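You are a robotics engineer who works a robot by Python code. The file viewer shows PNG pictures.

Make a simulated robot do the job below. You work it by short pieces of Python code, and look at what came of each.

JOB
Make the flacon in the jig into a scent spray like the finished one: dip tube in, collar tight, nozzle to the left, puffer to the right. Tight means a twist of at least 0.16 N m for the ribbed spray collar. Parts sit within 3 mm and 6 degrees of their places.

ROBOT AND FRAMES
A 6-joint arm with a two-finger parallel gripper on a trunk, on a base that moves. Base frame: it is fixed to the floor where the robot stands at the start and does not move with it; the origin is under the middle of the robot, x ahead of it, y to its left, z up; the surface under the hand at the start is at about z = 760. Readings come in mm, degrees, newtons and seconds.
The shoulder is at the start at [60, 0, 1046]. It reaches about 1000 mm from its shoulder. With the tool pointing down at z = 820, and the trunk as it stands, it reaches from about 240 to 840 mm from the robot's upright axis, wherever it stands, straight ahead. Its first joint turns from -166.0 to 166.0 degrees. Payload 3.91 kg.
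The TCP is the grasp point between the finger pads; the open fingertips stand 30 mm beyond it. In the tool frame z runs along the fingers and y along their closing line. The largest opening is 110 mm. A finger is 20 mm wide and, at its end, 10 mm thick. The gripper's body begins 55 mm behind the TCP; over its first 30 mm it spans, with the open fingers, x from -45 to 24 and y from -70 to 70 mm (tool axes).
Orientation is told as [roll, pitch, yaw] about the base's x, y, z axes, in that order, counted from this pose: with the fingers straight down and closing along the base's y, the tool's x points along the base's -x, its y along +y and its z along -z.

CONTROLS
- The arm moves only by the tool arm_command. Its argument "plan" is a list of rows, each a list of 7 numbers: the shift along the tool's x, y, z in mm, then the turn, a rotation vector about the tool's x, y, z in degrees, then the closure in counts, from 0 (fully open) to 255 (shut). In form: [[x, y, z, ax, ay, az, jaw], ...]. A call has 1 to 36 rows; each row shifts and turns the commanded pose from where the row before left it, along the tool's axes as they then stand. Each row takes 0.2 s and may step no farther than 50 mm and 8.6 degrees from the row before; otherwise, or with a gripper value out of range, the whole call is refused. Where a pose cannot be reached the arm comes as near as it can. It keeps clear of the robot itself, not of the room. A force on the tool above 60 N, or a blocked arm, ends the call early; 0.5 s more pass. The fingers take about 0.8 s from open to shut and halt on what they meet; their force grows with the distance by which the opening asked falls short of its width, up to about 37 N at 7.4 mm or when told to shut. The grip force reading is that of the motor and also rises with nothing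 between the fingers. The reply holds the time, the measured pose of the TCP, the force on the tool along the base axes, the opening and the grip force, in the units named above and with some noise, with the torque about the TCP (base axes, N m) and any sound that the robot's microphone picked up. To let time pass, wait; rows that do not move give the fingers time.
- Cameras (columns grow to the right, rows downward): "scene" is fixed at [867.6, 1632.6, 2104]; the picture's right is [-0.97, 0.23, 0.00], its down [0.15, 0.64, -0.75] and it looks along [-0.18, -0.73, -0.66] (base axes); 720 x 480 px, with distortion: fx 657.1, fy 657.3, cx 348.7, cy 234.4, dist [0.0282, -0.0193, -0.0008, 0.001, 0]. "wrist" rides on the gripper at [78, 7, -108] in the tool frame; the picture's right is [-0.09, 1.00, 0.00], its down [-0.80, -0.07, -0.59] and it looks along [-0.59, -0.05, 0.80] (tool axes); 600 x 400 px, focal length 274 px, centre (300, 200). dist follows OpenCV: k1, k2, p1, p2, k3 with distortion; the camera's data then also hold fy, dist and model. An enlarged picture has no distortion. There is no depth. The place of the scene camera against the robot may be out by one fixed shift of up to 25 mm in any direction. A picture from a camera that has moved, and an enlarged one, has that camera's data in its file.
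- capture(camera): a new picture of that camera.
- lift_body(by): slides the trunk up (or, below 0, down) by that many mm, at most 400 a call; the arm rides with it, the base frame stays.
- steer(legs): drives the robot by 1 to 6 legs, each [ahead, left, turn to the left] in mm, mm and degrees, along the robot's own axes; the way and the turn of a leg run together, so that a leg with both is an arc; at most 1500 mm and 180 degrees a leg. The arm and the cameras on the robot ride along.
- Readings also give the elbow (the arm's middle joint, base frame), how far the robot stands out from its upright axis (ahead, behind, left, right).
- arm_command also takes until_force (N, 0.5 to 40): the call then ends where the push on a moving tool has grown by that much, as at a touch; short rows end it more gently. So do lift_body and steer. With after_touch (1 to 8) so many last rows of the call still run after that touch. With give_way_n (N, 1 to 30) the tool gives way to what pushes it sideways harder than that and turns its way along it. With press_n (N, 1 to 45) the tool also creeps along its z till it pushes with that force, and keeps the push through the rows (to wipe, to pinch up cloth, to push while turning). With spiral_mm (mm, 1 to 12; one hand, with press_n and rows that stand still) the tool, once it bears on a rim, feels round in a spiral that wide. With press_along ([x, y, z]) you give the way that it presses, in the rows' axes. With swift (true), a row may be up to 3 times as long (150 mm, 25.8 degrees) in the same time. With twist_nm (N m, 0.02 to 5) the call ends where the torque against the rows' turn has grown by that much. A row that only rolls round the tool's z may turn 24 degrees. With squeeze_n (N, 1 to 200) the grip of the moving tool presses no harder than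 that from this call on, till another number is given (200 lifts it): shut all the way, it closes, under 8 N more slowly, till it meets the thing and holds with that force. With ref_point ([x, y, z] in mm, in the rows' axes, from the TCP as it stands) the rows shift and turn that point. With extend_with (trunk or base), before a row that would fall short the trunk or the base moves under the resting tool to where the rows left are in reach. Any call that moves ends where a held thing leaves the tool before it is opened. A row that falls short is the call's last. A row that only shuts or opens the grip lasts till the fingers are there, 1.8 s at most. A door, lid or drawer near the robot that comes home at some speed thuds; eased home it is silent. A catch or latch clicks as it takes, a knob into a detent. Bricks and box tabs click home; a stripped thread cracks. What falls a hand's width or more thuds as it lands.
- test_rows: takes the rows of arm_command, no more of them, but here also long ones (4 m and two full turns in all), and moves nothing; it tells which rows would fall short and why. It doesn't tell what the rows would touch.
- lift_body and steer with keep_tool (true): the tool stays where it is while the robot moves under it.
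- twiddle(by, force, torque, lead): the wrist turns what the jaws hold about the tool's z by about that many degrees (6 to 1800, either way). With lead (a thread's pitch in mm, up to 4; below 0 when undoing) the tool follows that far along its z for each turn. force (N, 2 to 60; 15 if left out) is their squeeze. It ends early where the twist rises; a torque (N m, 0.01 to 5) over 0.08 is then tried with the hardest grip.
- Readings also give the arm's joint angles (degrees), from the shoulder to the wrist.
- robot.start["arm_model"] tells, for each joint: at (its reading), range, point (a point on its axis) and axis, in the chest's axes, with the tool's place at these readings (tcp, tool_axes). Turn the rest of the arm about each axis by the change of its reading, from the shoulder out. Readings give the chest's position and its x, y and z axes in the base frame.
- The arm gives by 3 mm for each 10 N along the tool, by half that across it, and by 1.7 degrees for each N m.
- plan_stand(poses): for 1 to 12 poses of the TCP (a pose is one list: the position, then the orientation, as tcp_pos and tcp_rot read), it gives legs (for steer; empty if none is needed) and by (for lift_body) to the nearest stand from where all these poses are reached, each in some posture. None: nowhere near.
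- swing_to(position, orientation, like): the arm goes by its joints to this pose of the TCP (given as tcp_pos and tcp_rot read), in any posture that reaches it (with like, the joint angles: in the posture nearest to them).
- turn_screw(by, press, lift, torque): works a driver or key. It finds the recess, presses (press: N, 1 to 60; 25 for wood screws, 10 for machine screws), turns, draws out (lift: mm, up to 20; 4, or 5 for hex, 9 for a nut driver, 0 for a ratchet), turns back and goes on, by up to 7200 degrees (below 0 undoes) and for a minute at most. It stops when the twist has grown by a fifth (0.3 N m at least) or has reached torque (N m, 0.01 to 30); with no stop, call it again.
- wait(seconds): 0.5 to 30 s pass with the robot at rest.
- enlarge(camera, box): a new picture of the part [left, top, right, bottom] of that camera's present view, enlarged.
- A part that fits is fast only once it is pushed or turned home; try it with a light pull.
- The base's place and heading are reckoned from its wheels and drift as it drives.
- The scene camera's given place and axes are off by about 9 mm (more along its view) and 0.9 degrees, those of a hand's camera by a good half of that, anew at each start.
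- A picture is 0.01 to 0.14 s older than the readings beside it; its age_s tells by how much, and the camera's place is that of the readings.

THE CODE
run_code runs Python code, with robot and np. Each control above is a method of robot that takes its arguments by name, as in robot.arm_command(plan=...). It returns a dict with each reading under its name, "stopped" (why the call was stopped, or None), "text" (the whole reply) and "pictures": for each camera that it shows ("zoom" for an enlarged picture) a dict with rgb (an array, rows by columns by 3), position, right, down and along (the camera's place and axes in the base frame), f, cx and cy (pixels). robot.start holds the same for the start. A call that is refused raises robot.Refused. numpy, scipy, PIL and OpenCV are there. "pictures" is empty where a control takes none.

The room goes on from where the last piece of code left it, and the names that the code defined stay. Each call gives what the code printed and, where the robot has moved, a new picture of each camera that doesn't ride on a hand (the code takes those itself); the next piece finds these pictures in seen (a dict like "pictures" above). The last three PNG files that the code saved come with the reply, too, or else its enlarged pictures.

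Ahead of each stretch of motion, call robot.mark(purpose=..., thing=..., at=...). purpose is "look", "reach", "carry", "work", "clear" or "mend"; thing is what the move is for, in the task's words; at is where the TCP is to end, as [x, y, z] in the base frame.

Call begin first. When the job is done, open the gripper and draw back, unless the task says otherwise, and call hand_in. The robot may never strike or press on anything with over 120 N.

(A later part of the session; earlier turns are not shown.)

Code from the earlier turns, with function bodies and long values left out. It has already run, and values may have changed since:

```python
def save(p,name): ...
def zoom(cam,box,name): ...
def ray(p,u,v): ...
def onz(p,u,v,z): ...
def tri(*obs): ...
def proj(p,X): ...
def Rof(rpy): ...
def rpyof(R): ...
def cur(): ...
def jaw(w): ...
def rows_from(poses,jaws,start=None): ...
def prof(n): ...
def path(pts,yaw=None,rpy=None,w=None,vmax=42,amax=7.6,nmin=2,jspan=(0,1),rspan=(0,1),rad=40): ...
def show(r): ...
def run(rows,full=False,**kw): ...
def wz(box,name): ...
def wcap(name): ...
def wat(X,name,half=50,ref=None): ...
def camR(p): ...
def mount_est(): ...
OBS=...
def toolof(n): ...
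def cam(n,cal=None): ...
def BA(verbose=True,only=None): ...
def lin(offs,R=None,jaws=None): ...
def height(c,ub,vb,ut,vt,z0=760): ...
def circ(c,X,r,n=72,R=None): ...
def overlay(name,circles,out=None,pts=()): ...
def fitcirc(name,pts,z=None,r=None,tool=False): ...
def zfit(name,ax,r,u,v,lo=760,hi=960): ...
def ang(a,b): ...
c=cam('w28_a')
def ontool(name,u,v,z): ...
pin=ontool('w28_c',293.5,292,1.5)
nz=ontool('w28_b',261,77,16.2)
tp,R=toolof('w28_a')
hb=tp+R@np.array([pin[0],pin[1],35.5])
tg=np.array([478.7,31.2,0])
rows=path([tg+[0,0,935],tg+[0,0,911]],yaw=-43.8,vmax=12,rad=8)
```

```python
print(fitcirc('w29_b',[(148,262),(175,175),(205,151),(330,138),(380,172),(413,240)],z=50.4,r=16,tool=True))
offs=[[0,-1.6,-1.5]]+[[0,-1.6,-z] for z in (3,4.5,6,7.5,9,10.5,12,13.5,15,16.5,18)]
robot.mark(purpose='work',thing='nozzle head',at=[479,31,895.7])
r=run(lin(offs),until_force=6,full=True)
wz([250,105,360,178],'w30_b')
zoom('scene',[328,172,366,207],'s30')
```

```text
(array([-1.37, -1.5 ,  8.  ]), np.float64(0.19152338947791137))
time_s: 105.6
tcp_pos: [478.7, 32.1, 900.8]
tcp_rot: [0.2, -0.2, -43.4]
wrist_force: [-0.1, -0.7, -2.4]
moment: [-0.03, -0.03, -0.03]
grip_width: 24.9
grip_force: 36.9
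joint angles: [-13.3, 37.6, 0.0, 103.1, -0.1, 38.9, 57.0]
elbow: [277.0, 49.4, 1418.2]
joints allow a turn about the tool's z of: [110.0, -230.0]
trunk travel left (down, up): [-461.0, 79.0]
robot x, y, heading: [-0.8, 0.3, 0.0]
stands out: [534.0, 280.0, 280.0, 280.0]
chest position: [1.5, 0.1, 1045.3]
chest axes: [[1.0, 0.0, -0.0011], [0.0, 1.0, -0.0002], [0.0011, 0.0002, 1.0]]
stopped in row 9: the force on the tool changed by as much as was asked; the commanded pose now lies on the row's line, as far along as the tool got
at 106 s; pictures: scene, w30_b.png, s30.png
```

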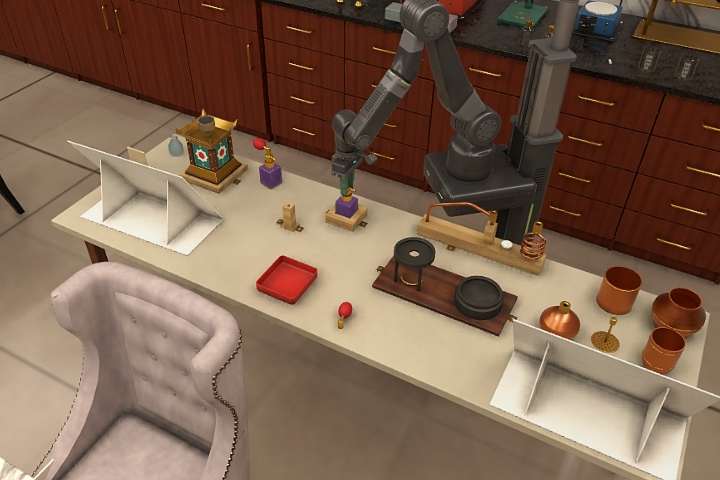

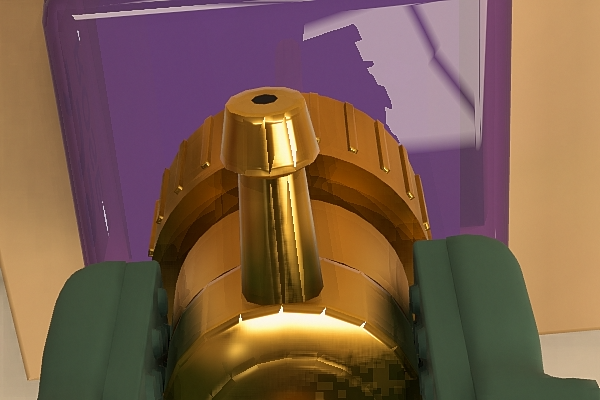

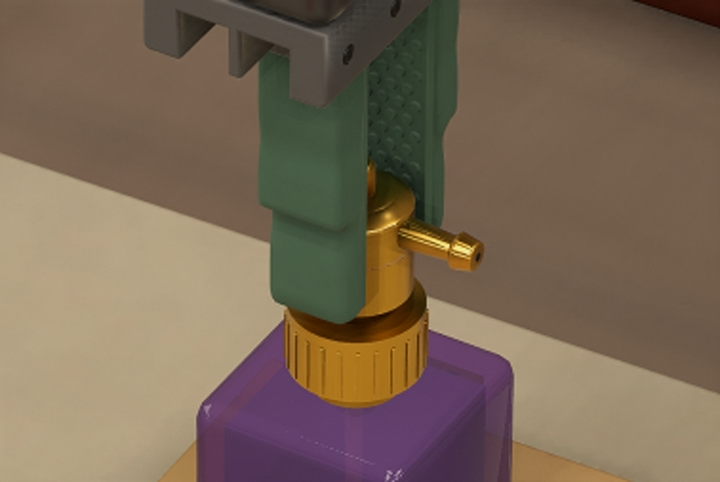

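```python
robot.mark(purpose='work',thing='nozzle head',at=[478.7,31.8,895.7])
r=run([[0,0,0,0,0,0,255]]*8,press_n=18,full=True)
wz([250,105,360,178],'w31_b')
zoom('scene',[328,172,366,207],'s31')
```

```text
time_s: 107.4
tcp_pos: [478.5, 31.5, 896.2]
tcp_rot: [0.3, -0.3, -43.4]
wrist_force: [-1.2, -1.8, 17.0]
mean force: [-1.05, -1.86, 12.53]
moment: [-0.04, 0.12, -0.01]
grip_width: 24.9
grip_force: 37.0
joint angles: [-13.3, 38.4, 0.0, 103.1, -0.2, 38.1, 56.9]
elbow: [283.3, 54.8, 1415.8]
joints allow a turn about the tool's z of: [110.0, -230.0]
trunk travel left (down, up): [-461.0, 79.0]
robot x, y, heading: [-0.8, 0.3, 0.0]
stands out: [534.0, 280.0, 280.0, 280.0]
chest position: [-0.3, 0.8, 1044.6]
chest axes: [[1.0, 0.0, 0.0], [0.0, 1.0, 0.0], [0.0, 0.0, 1.0]]
heard: snap
at 107 s; pictures: scene, w31_b.png, s31.png
```

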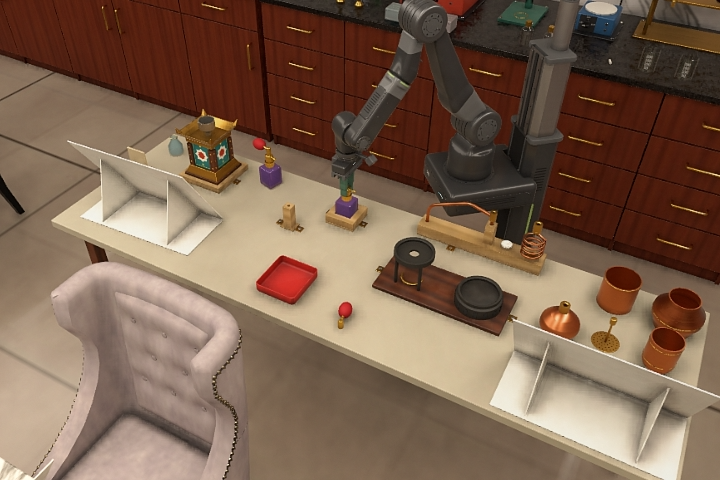

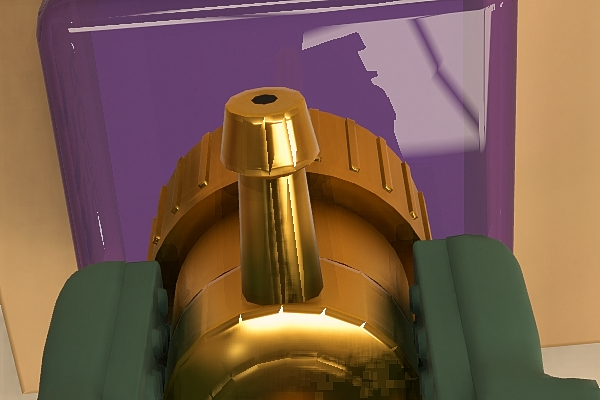

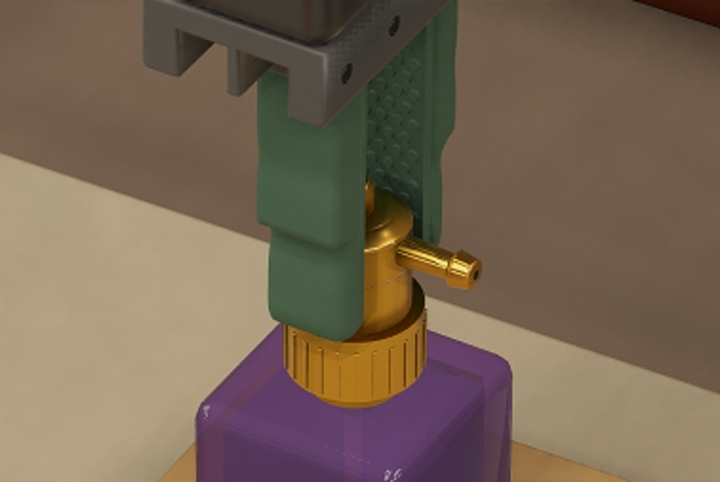

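```python
OBS['puftop']=[('w_puf',377,244),('s_puf',319,291),('w25_puf',484,196)]
PT=BA(only=['puftop','neck'])
B,e=tri((cam('s_puf'),363,196),(cam('w_puf'),264,179)); print('bulb',B,e,ang(PT['puftop'],B),np.linalg.norm((B-PT['puftop'])[:2]))
C=PT['puftop']; cs=[(C,5),(C-[0,0,4.5],8.5),(C-[0,0,26],8.5)]
overlay('w25_puf',cs,pts=[B]); overlay('s_puf',cs,pts=[B])
c=cam('s_puf'); print('bulb width',122*((B-c['position'])@c['along'])/c['f'])
c=cam('s_fin2'); Bf=onz(c,248,126,899); print('fin bulb',Bf,ang([686.3,-217.5],Bf),np.linalg.norm(Bf[:2]-[686.3,-217.5]))
```

```text
cost 87.58485207172357 cal [-1.27 -0.72 -3.78 -0.67 -0.28 -0.27] [0.14 0.43 0.68 0.03 0.03 0.03] [-1.   -1.75 -4.7   0.56  0.36  0.04] [9.65 0.96 0.14]
neck [478.75  31.47 855.25] [0.23 0.29 0.93]
puftop [603.45 477.84 784.82] [0.24 0.36 0.89]
[('h_maxx', 's2', array([-0.63, -0.49])), ('tab1', 'w1_tube', array([-0.56, -0.64])), ('tab1', 's2', array([0.56, 1.66])), ('scr_j', 'w1_jig', array([-0.61, -2.22])), ('jb', 'w1_jig', array([-0.41, -1.03])), ('jb', 'w_jig', array([0.75, 0.61])), ('jd', 'w1_jig', array([-0.93, -0.31])), ('f', 's2', array([-0.11, -1.55])), ('f', 's2', array([ 0.53, -1.03])), ('f', 's2', array([-0.  , -1.67])), ('f', 's3', array([ 0.82, -0.  ])), ('f', 's5b', array([-0.99, -0.06])), ('f', 's5b', array([-0.39, -1.41])), ('f', 's10', array([0.29, 0.87]))]
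bulb [580.37 437.97 778.43] [0.14559900722506397, 0.14559900722496763] -120.06251417916971 46.07088425313595
bulb width 37.14536770648901
Traceback (most recent call last):
  File "code57", line 8, in <module>
    c=cam('s_fin2'); Bf=onz(c,248,126,899); print('fin bulb',Bf,ang([686.3,-217.5],Bf),np.linalg.norm(Bf[:2]-[686.3,-217.5]))
                                                                ~~~^^^^^^^^^^^^^^^^^^^
  File "code53", line 2, in ang
    def ang(a,b): d=np.array(b)-np.array(a); return np.degrees(np.arctan2(d[1],d[0]))
                    ~~~~~~~~~~~^~~~~~~~~~~~
ValueError: operands could not be broadcast together with shapes (3,) (2,)
at 107 s; pictures: o_w25_puf.png, o_s_puf.png
```

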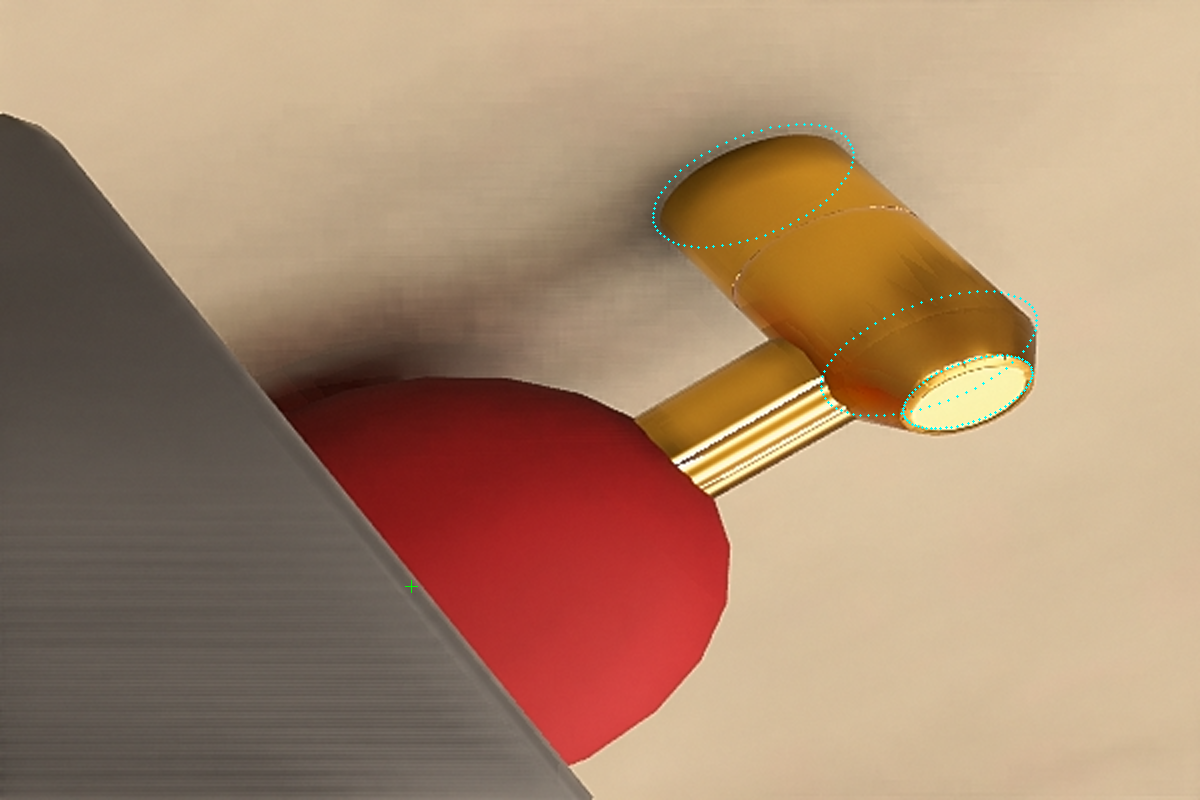

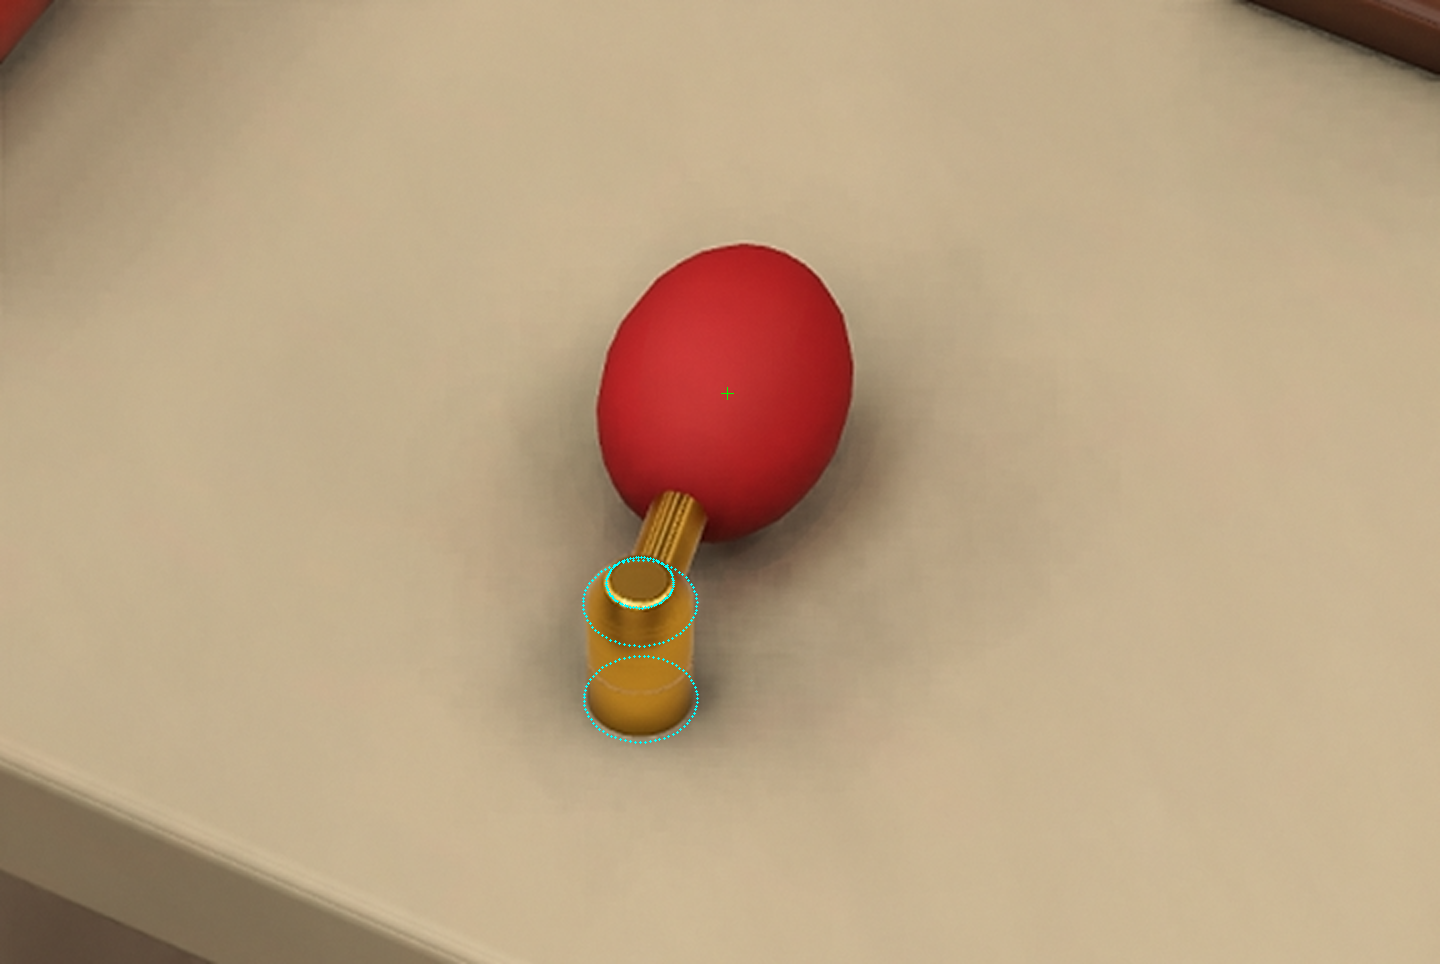

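```python
c=cam('s_fin2'); Bf=onz(c,248,126,899); print('fin bulb',Bf,ang([686.3,-217.5],Bf[:2]),np.linalg.norm(Bf[:2]-[686.3,-217.5]))
robot.mark(purpose='clear',thing='nozzle head',at=[478.5,31.5,897])
r=run([[0,0,-3,0,0,0,255],[0,0,-2.5,0,0,0,255],[0,0,0,0,0,0,int(jaw(40))]],squeeze_n=200)
wz([235,95,375,215],'w32_h')
p,R=cur()
U=PT['puftop']
rows=path([p+[0,0,95],[U[0],U[1],985],[U[0],U[1],860]],yaw=-119.5,w=34,vmax=46,amax=8.2,rad=70,rspan=(0.1,0.92),jspan=(.2,.6))
t=robot.test_rows(plan=rows+[[0,0,33,0,0,0,170],[0,0,33,0,0,0,170]])['text']; print(len(rows),t)
if 'every row is in reach' in t:
    robot.mark(purpose='reach',thing='puffer',at=[U[0],U[1],794.5])
    r=run(rows)
    wz([245,95,365,195],'w33_p')
    zoom('scene',[305,280,385,340],'s33')
```

```text
fin bulb [ 710.91 -254.36  899.  ] -56.26728550672336 44.321736084335775
{'time_s': 108.5, 'tcp_pos': [478.6, 33.2, 894.8], 'tcp_rot': [0.2, -0.2, -43.4], 'wrist_force': [0.9, 0.3, -0.2], 'moment': [-0.01, -0.03, 0.03], 'grip_width': 39.8, 'grip_force': 0.1, 'joint angles': [-13.4, 38.5, 0.0, 103.2, -0.1, 38.0, 57.0], 'stopped': None}
18 every row is in reach
{'time_s': 113.2, 'tcp_pos': [606.5, 477.4, 860.1], 'tcp_rot': [0.0, -0.3, -119.7], 'wrist_force': [0.7, 0.1, 0.2], 'moment': [-0.01, 0.02, 0.04], 'grip_width': 35.1, 'grip_force': 0.0, 'joint angles': [-46.2, 72.1, 0.0, 35.9, 0.1, 72.2, 165.9], 'stopped': None}
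at 113 s; pictures: scene, w32_h.png, w33_p.png, s33.png
```

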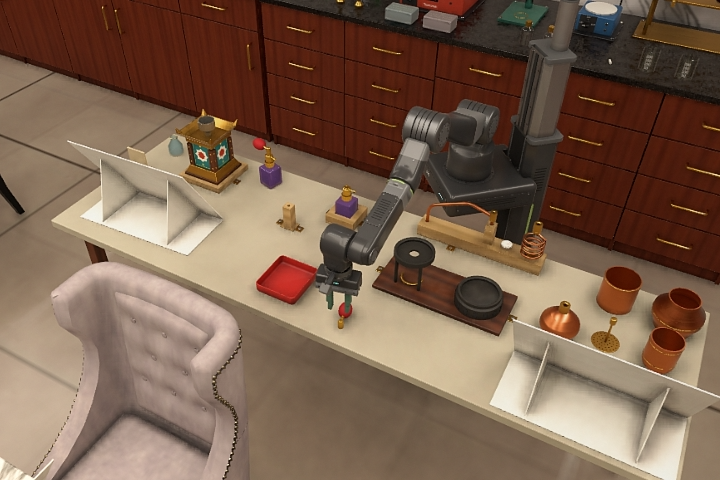

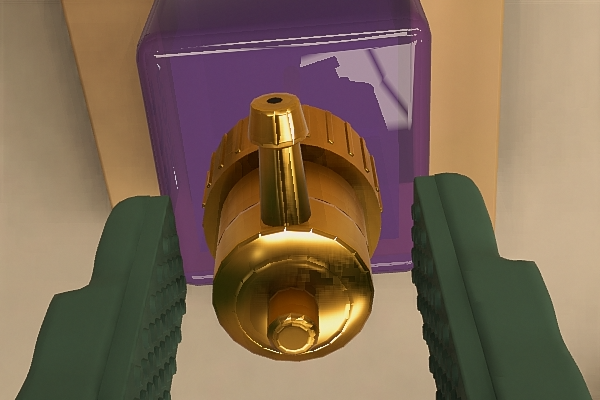

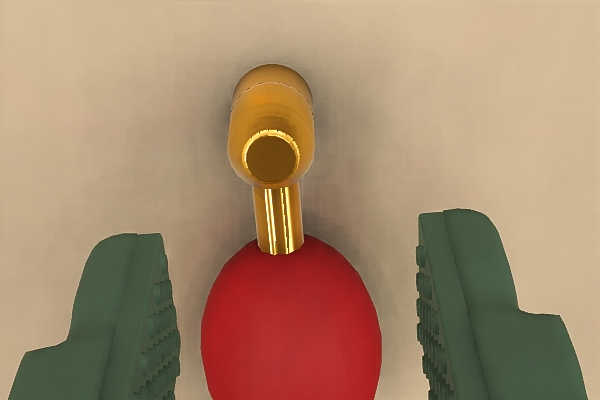

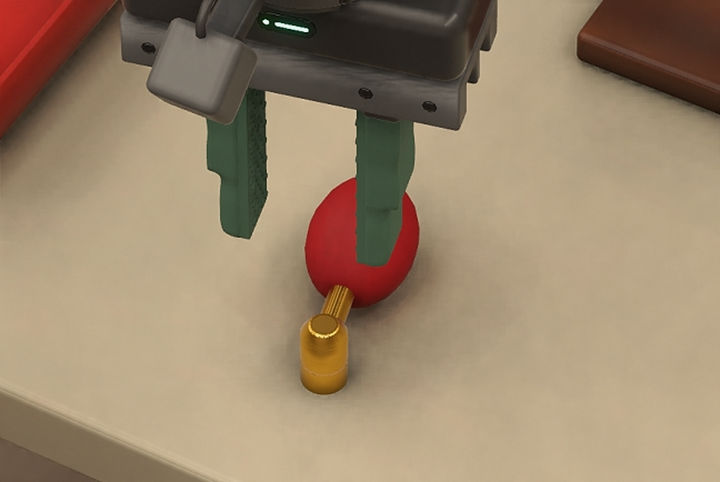

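```python
c=cam('w33_p'); tp,R=toolof('w33_p')
U2=onz(c,271,157,784.6); print(U2,PT['puftop'],tri((c,271,157),(cam('s33'),324,326)))
Bc=onz(c,291,352,778.4); print(Bc,ang(U2,Bc))
tgt=np.array([U2[0],U2[1],794.5])
robot.mark(purpose='reach',thing='puffer',at=list(tgt))
rows=path([tgt+[0,0,35],tgt],yaw=-119.9,w=28,vmax=20,rad=15)
r=run(rows)
wz([235,130,375,250],'w34_p')
zoom('scene',[305,290,385,345],'s34')
print(ontool('w34_p',300,200,10))
```

```text
[602.72 479.33 784.6 ] [603.45 477.84 784.82] (array([603.8 , 480.52, 787.8 ]), [0.22700273662235573, 0.22700273662229384])
[579.55 439.   778.4 ] -119.87711159395325
{'time_s': 114.7, 'tcp_pos': [601.7, 477.1, 792.4], 'tcp_rot': [0.0, 0.2, -120.2], 'wrist_force': [0.2, -0.9, 0.8], 'moment': [-0.01, 0.0, 0.0], 'grip_width': 28.6, 'grip_force': 0.0, 'joint angles': [-46.5, 76.7, 0.0, 37.3, 0.1, 65.5, 166.7], 'stopped': None}
[-3.33  0.44 10.  ]
at 115 s; pictures: scene, w34_p.png, s34.png
```

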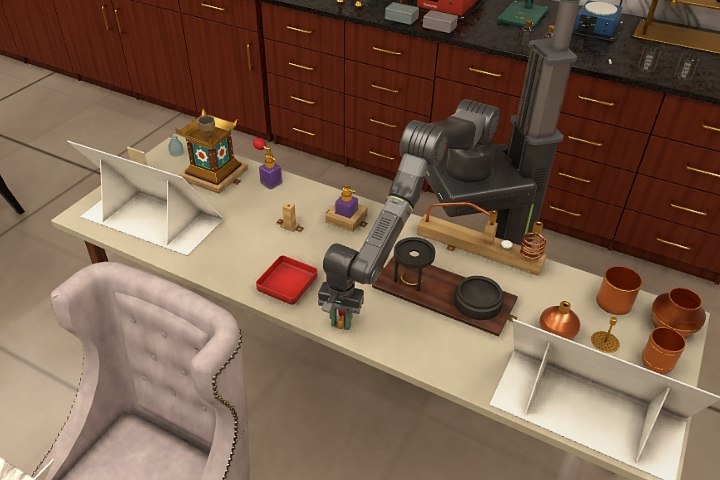

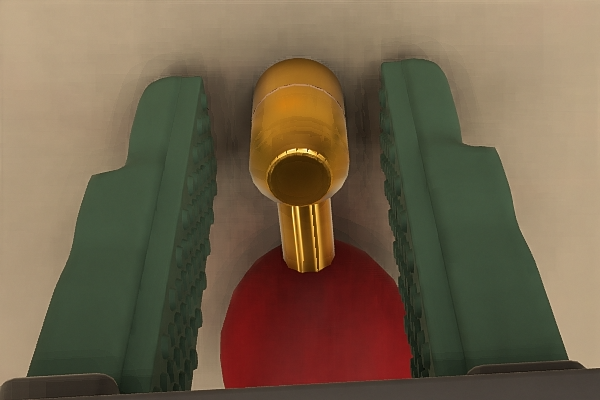

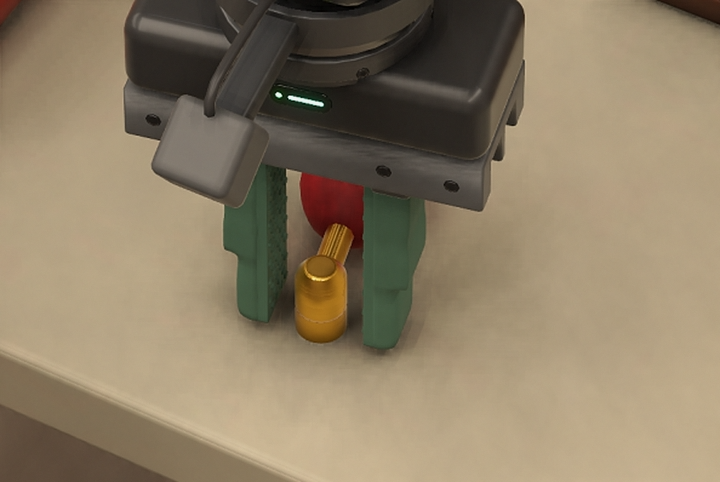

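```python
tp,R=toolof('w34_p')
print('top',ontool('w34_p',299.5,179,7.6))
X,e=tri((cam('w34_p'),299.5,179),(cam('s34'),321,266)); print(X,e,R.T@(X-tp))
print('bottom',fitcirc('w34_p',[(254,92),(270,67),(297,58),(325,65),(342,88)],z=32.7,r=8,tool=True))
```

```text
top [2.31 0.77 7.6 ]
[604.11 479.91 787.53] [0.46510124999724983, 0.46510124999728725] [3.63 0.67 4.88]
bottom (array([2.53, 0.78, 8.  ]), np.float64(0.06448481493554326))
at 115 s; pictures: none, as the robot has not moved
```

```python
robot.mark(purpose='reach',thing='puffer',at=[603.3,479,794])
r=run([[2.2,0.7,-1.5,0,0,0,int(jaw(23))],[0,0,0,0,0,0,255]],squeeze_n=35)
wz([235,130,375,250],'w35_p')
p,R=cur()
if 13<r['grip_width']<18:
    robot.mark(purpose='carry',thing='puffer',at=[478.8,31.4,921])
    rows=path([p+[0,0,200],[478.8,31.4,1010],[478.8,31.4,962]],yaw=-43.7,vmax=46,amax=8.2,rad=90,rspan=(0.12,0.9))
    r=run(rows)
    wz([235,85,375,240],'w36_p')
    zoom('scene',[320,155,370,210],'s36')
```

```text
{'time_s': 115.3, 'tcp_pos': [603.4, 478.6, 795.2], 'tcp_rot': [0.0, 0.1, -120.2], 'wrist_force': [-0.8, 0.2, 0.3], 'moment': [0.01, -0.02, 0.0], 'grip_width': 14.8, 'grip_force': 37.3, 'joint angles': [-46.5, 77.1, 0.0, 36.4, 0.1, 66.2, 166.6], 'stopped': None}
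{'time_s': 119.9, 'tcp_pos': [481.6, 31.2, 961.2], 'tcp_rot': [-0.1, 0.2, -43.4], 'wrist_force': [0.1, -0.4, -0.1], 'moment': [0.03, 0.04, 0.01], 'grip_width': 14.8, 'grip_force': 36.8, 'joint angles': [-13.1, 30.8, 0.0, 100.1, 0.1, 49.2, 56.4], 'stopped': None}
at 120 s; pictures: scene, w35_p.png, w36_p.png, s36.png
```

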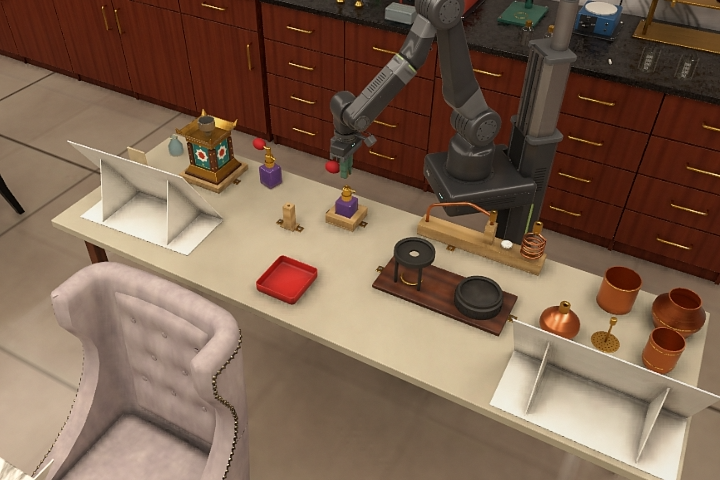

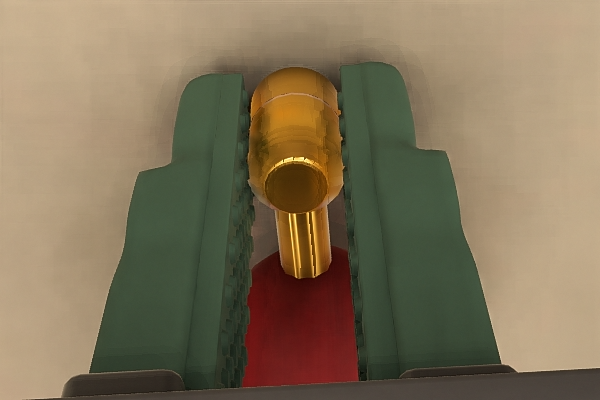

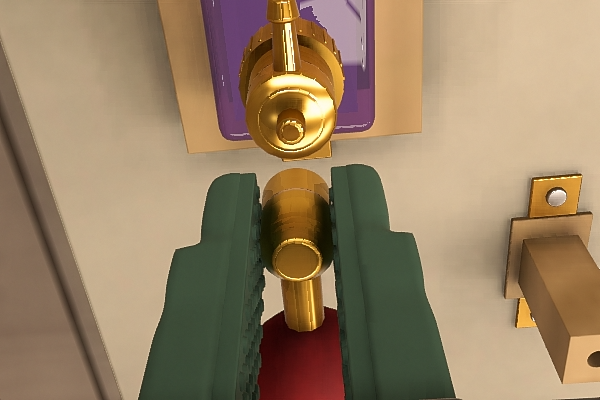

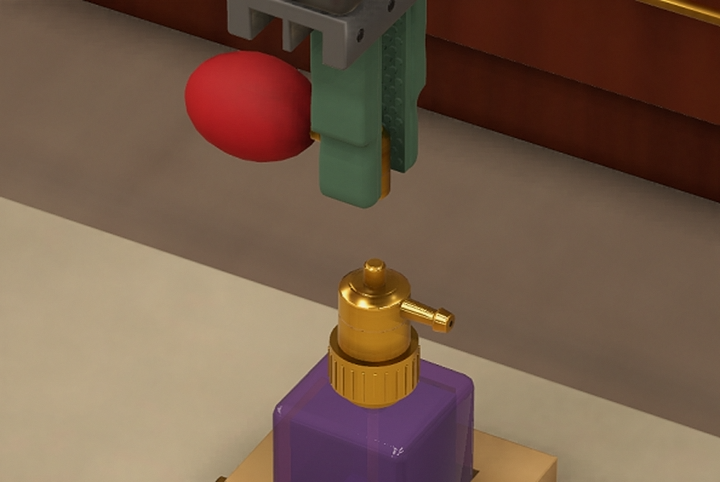

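```python
wz([255,80,355,147],'w36_a')
wz([255,140,355,207],'w36_b')
wz([255,165,355,232],'w36_c')
```

```text
at 120 s; pictures: w36_a.png, w36_b.png, w36_c.png
```

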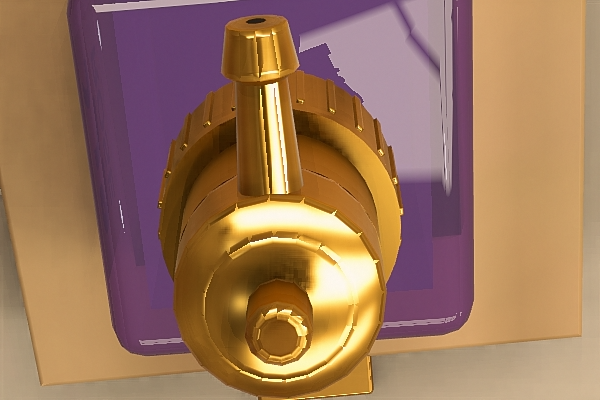

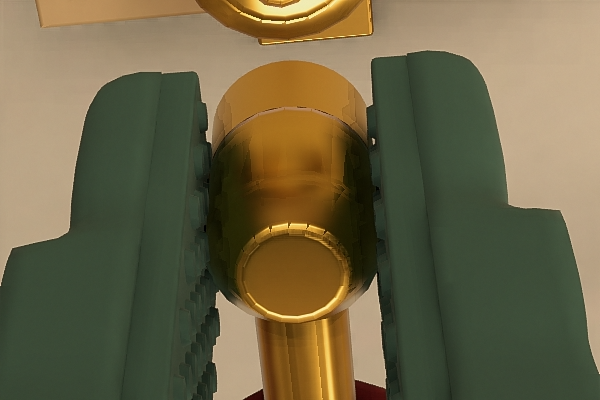

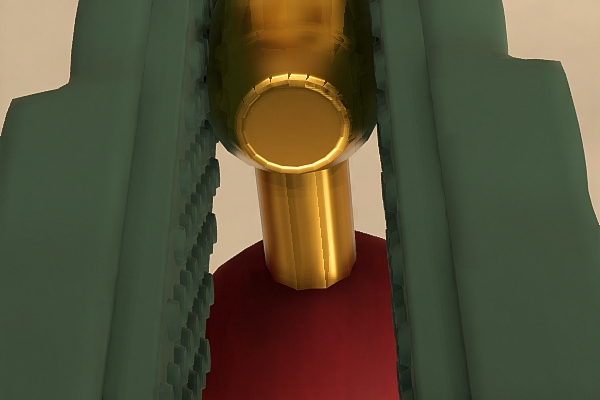

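```python
tp,R=toolof('w36_a'); c=cam('w36_a')
pinw,e=tri((c,279,338),(cam('s36'),375,263)); print('pin tri',pinw,e, onz(c,279,338,894))
nzw,e=tri((c,256,20),(cam('s36'),451,321)); print('noz',nzw,e,ang(pinw,nzw))
for z in (8.5,9.5,10.5):
    print(z,'top',ontool('w36_b',293.5,276,z),'bottom',fitcirc('w36_b',[(215,113),(240,77),(288,60),(335,72),(364,102)],z=z+25,r=8,tool=True))
print('pipe',[ontool('w36_c',u,v,16.5) for u,v in [(256,175),(264,262),(349,165),(356,252)]])
Bs=onz(cam('s36'),251,106,tp[2]-16.3); print('bulb',Bs,ang(tp,Bs),np.linalg.norm((Bs-tp)[:2]))
sb=tp+R@np.array([0.5,0.1,34.8])
overlay('s36',[(sb,8),(pinw,2.5),(pinw-[0,0,8],4)])
```

```text
pin tri [478.82  32.02 894.46] [0.4410892893236914, 0.44108928932382957] [479.35  31.59 894.  ]
noz [456.17  53.52 880.36] [0.23752996122417797, 0.23752996122430922] 136.49491917087886
8.5 top [0.17 0.12 8.5 ] bottom (array([0.44, 0.04, 8.  ]), np.float64(0.07847582899687744))
9.5 top [-0.51  0.07  9.5 ] bottom (array([-0.04, -0.  ,  8.  ]), np.float64(0.04942978278156307))
10.5 top [-1.18  0.02 10.5 ] bottom (array([-0.53, -0.05,  8.  ]), np.float64(0.03581617746853638))
pipe [array([-10.52,  -4.3 ,  16.5 ]), array([-21.26,  -4.49,  16.5 ]), array([-10.07,   4.65,  16.5 ]), array([-20.73,   4.73,  16.5 ])]
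bulb [515.29  -1.41 944.9 ] -44.068733672265985 46.88440257000377
at 120 s; pictures: o_s36.png
```

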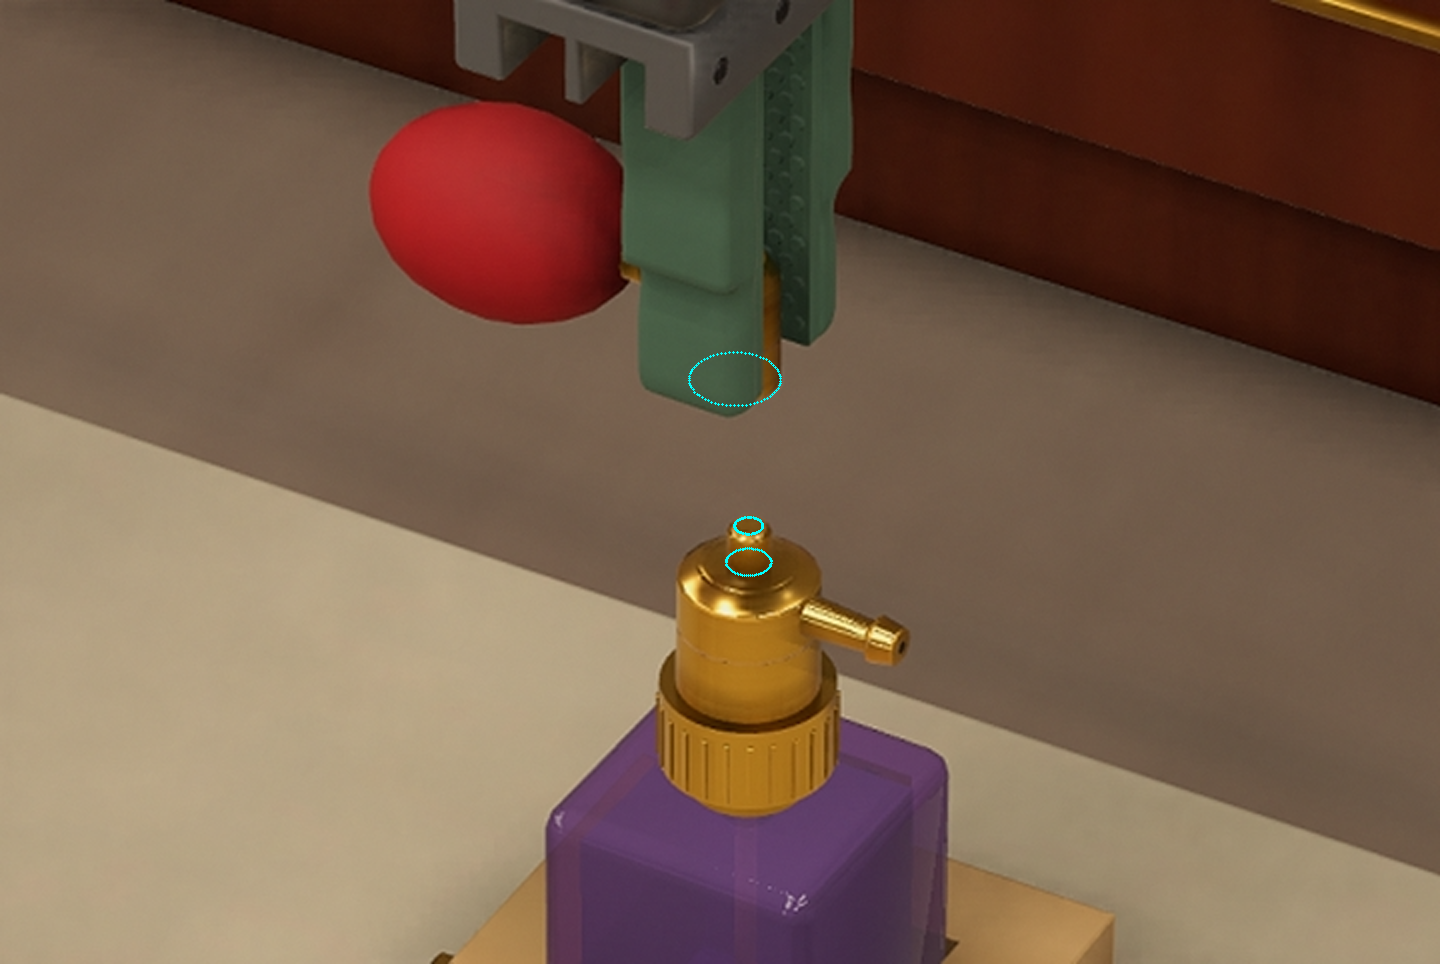

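```python
tg=np.array([479.2,31.7,0])
robot.mark(purpose='carry',thing='puffer',at=[479.2,31.7,921])
rows=path([tg+[0,0,950],tg+[0,0,935]],yaw=-43.5,vmax=10,rad=6)
r=run(rows)
wz([255,105,355,172],'w37_a')
zoom('scene',[325,165,365,202],'s37')
tp,R=toolof('w37_a')
overlay('w37_a',[([479,31.85,859.9],16),([479,31.85,882],13),(tp+R@[0.2,0.05,34.5],8)],pts=[nzw])
```

```text
{'time_s': 120.9, 'tcp_pos': [478.9, 32.4, 933.1], 'tcp_rot': [0.1, -0.2, -43.4], 'wrist_force': [0.3, -0.2, 0.0], 'moment': [0.01, -0.02, 0.0], 'grip_width': 14.8, 'grip_force': 37.2, 'joint angles': [-13.4, 33.7, 0.0, 101.9, -0.2, 44.1, 56.9], 'stopped': None}
at 121 s; pictures: scene, w37_a.png, s37.png, o_w37_a.png
```

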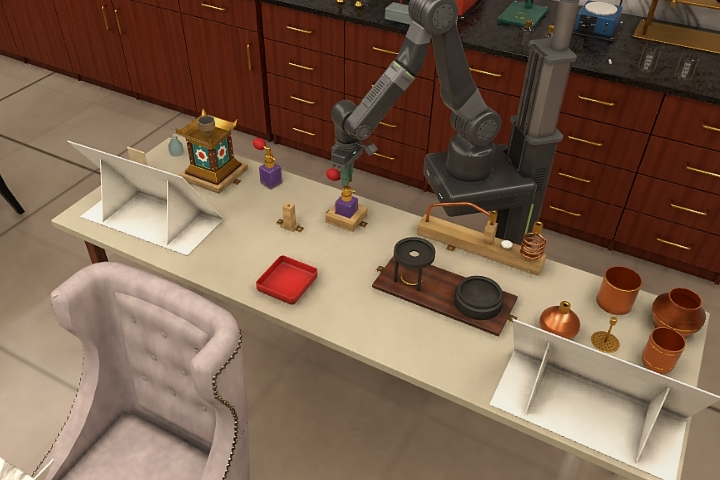

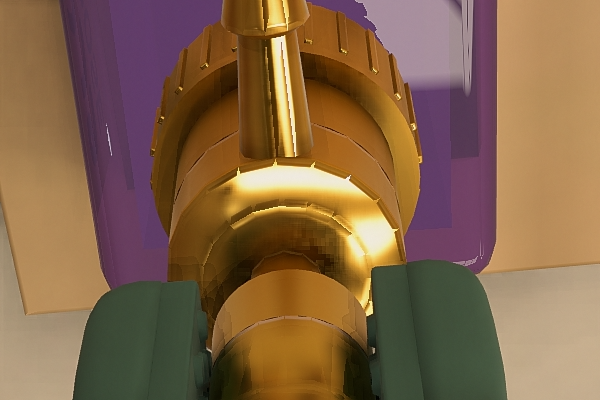

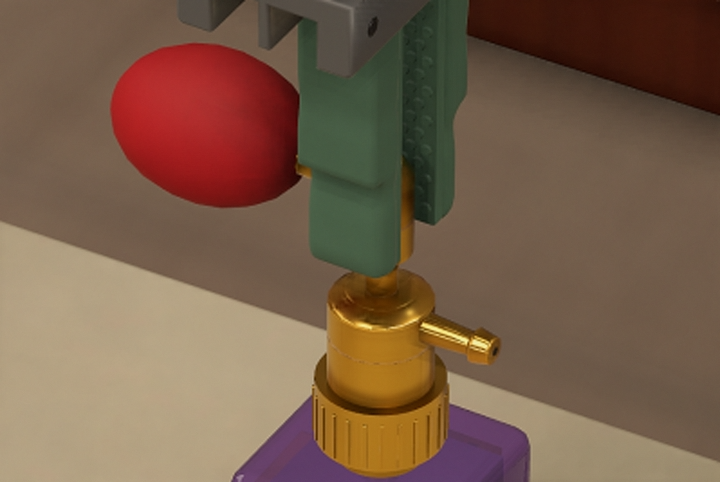

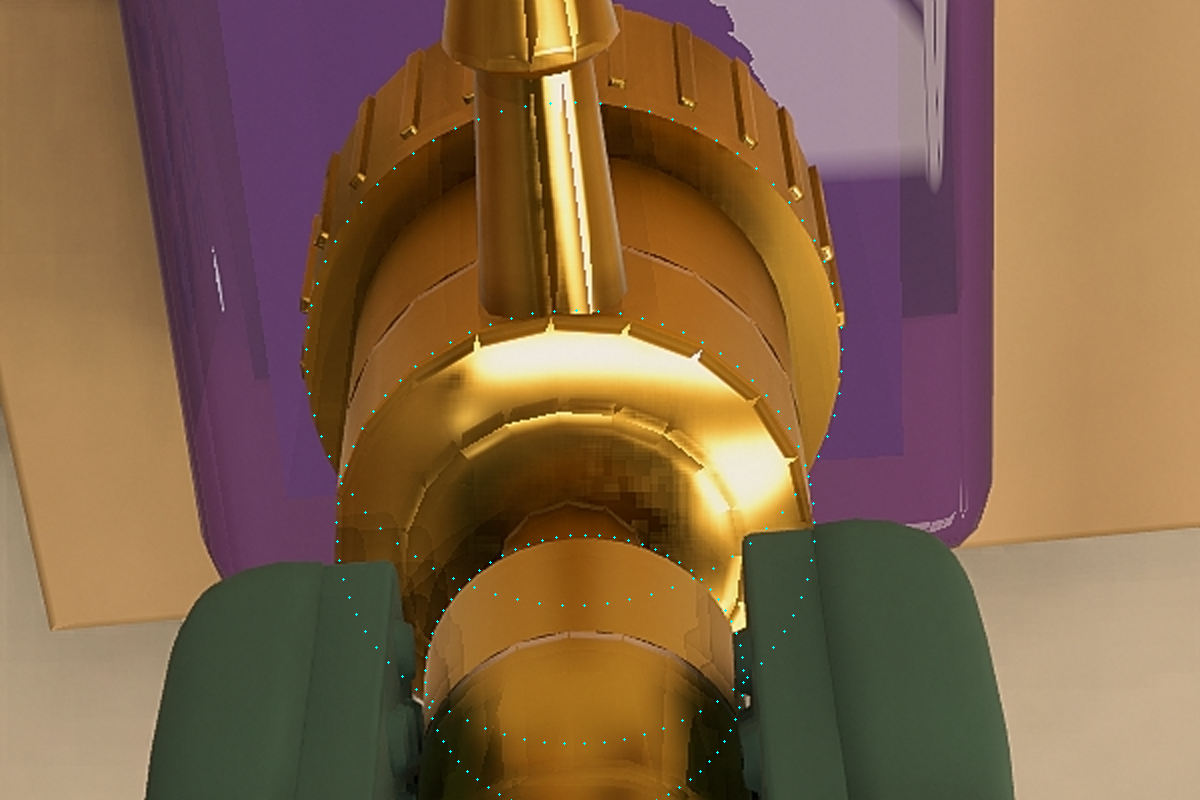

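```python
offs=[[0.1,-0.7,-1.5]]+[[0.1,-0.7,-z] for z in (3,4.5,6,7.5,9,10.5,12,13.5,15,16.5)]
robot.mark(purpose='work',thing='puffer',at=[479,31.8,920.6])
r=run(lin(offs),until_force=5,full=True)
wz([255,115,355,182],'w38_a')
zoom('scene',[325,165,365,202],'s38')
```

```text
time_s: 123.8
tcp_pos: [478.9, 32.2, 920.4]
tcp_rot: [0.0, -0.2, -43.4]
wrist_force: [-0.5, -0.4, 0.1]
moment: [0.0, 0.01, 0.04]
grip_width: 14.8
grip_force: 37.6
joint angles: [-13.4, 35.1, 0.0, 102.4, -0.2, 42.3, 57.1]
elbow: [261.7, 49.0, 1426.7]
joints allow a turn about the tool's z of: [110.0, -230.0]
trunk travel left (down, up): [-461.0, 79.0]
robot x, y, heading: [-0.8, 0.3, 0.0]
stands out: [534.0, 280.0, 280.0, 280.0]
chest position: [0.7, 1.1, 1045.3]
chest axes: [[1.0, 0.0, -0.001], [0.0, 1.0, -0.0002], [0.001, 0.0002, 1.0]]
heard: snap
stopped in row 11: the force on the tool changed by as much as was asked; the commanded pose now lies on the row's line, as far along as the tool got
at 124 s; pictures: scene, w38_a.png, s38.png
```

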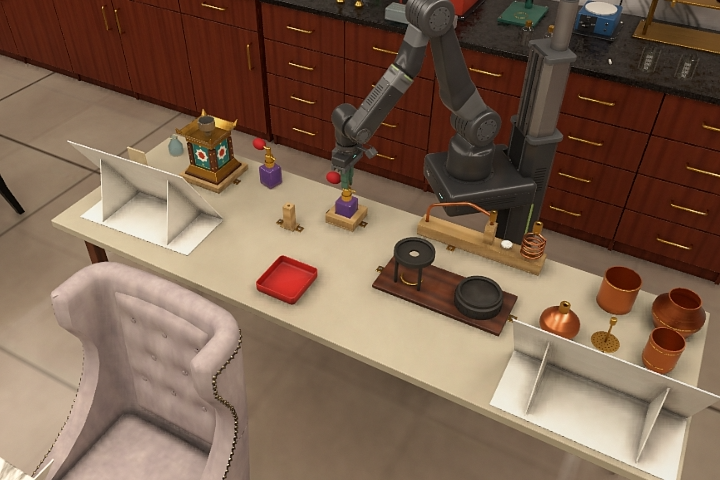

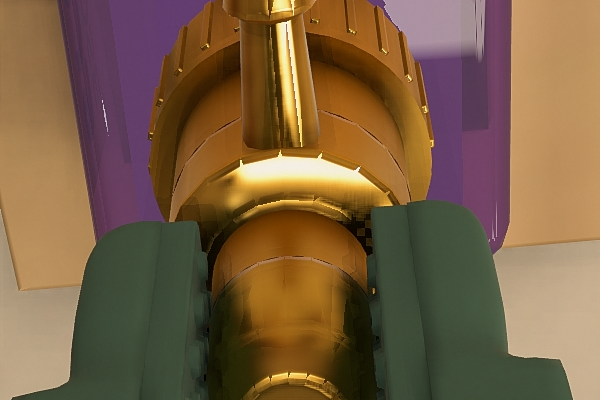

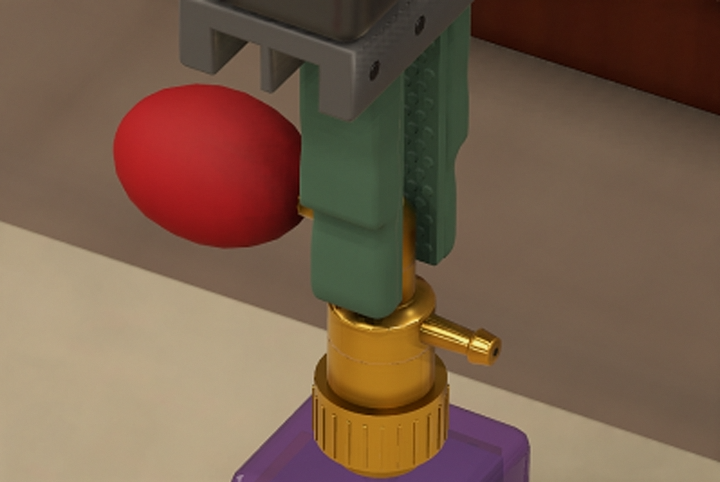

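```python
robot.mark(purpose='work',thing='puffer',at=[478.9,32.1,920.2])
r=run([[0,0,0,0,0,0,255]]*4,press_n=10,full=True)
zoom('scene',[325,165,365,202],'s39')
```

```text
time_s: 124.8
tcp_pos: [479.1, 32.1, 920.3]
tcp_rot: [0.0, -0.2, -43.4]
wrist_force: [-0.3, -1.9, 9.4]
mean force: [-0.77, -1.75, 8.55]
moment: [-0.07, 0.11, 0.0]
grip_width: 14.8
grip_force: 36.5
joint angles: [-13.4, 35.2, 0.0, 102.3, -0.2, 42.3, 57.0]
elbow: [262.2, 46.7, 1426.8]
joints allow a turn about the tool's z of: [110.0, -230.0]
trunk travel left (down, up): [-461.0, 79.0]
robot x, y, heading: [-0.8, 0.3, 0.0]
stands out: [534.0, 280.0, 280.0, 280.0]
chest position: [0.1, 1.0, 1045.5]
chest axes: [[1.0, 0.0, -0.0004], [0.0, 1.0, -0.0001], [0.0004, 0.0001, 1.0]]
at 125 s; pictures: scene, s39.png
```

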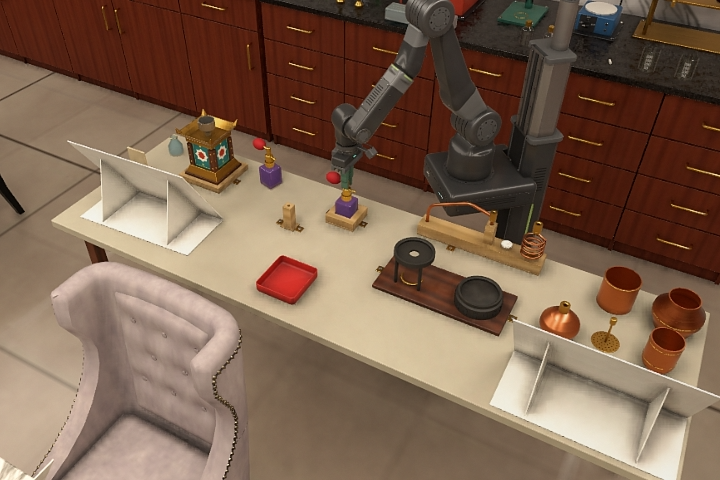

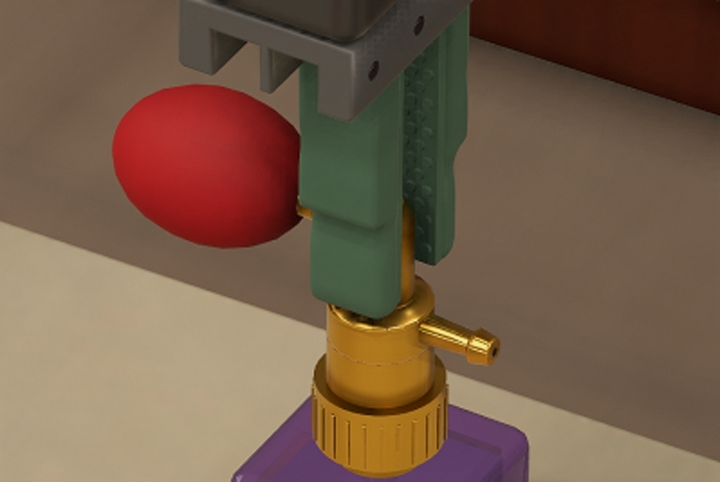

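```python
robot.mark(purpose='clear',thing='puffer',at=[479,32,1040])
r=run([[0,0,-3,0,0,0,255],[0,0,0,0,0,0,int(jaw(44))]],squeeze_n=200)
p,R=cur()
rows=path([[p[0],p[1],1040]],w=110,vmax=30,jspan=(0,0.8))
r=run(rows)
wz([245,55,365,175],'w40')
zoom('scene',[310,165,385,232],'s40')
zoom('scene',[235,130,385,235],'s40b')
```

```text
{'time_s': 125.6, 'tcp_pos': [478.8, 32.9, 919.4], 'tcp_rot': [0.0, -0.2, -43.4], 'wrist_force': [0.5, -0.2, 0.0], 'moment': [-0.02, 0.02, -0.03], 'grip_width': 44.1, 'grip_force': 0.1, 'joint angles': [-13.5, 35.4, 0.0, 102.4, -0.2, 42.1, 57.1], 'stopped': None}
{'time_s': 127.2, 'tcp_pos': [478.6, 32.3, 1042.7], 'tcp_rot': [0.2, -0.1, -43.4], 'wrist_force': [0.5, 0.5, 0.3], 'moment': [-0.01, -0.02, -0.02], 'grip_width': 109.9, 'grip_force': 0.1, 'joint angles': [-13.2, 22.6, 0.0, 95.6, 0.1, 61.6, 56.5], 'stopped': None}
at 127 s; pictures: scene, w40.png, s40.png, s40b.png
```

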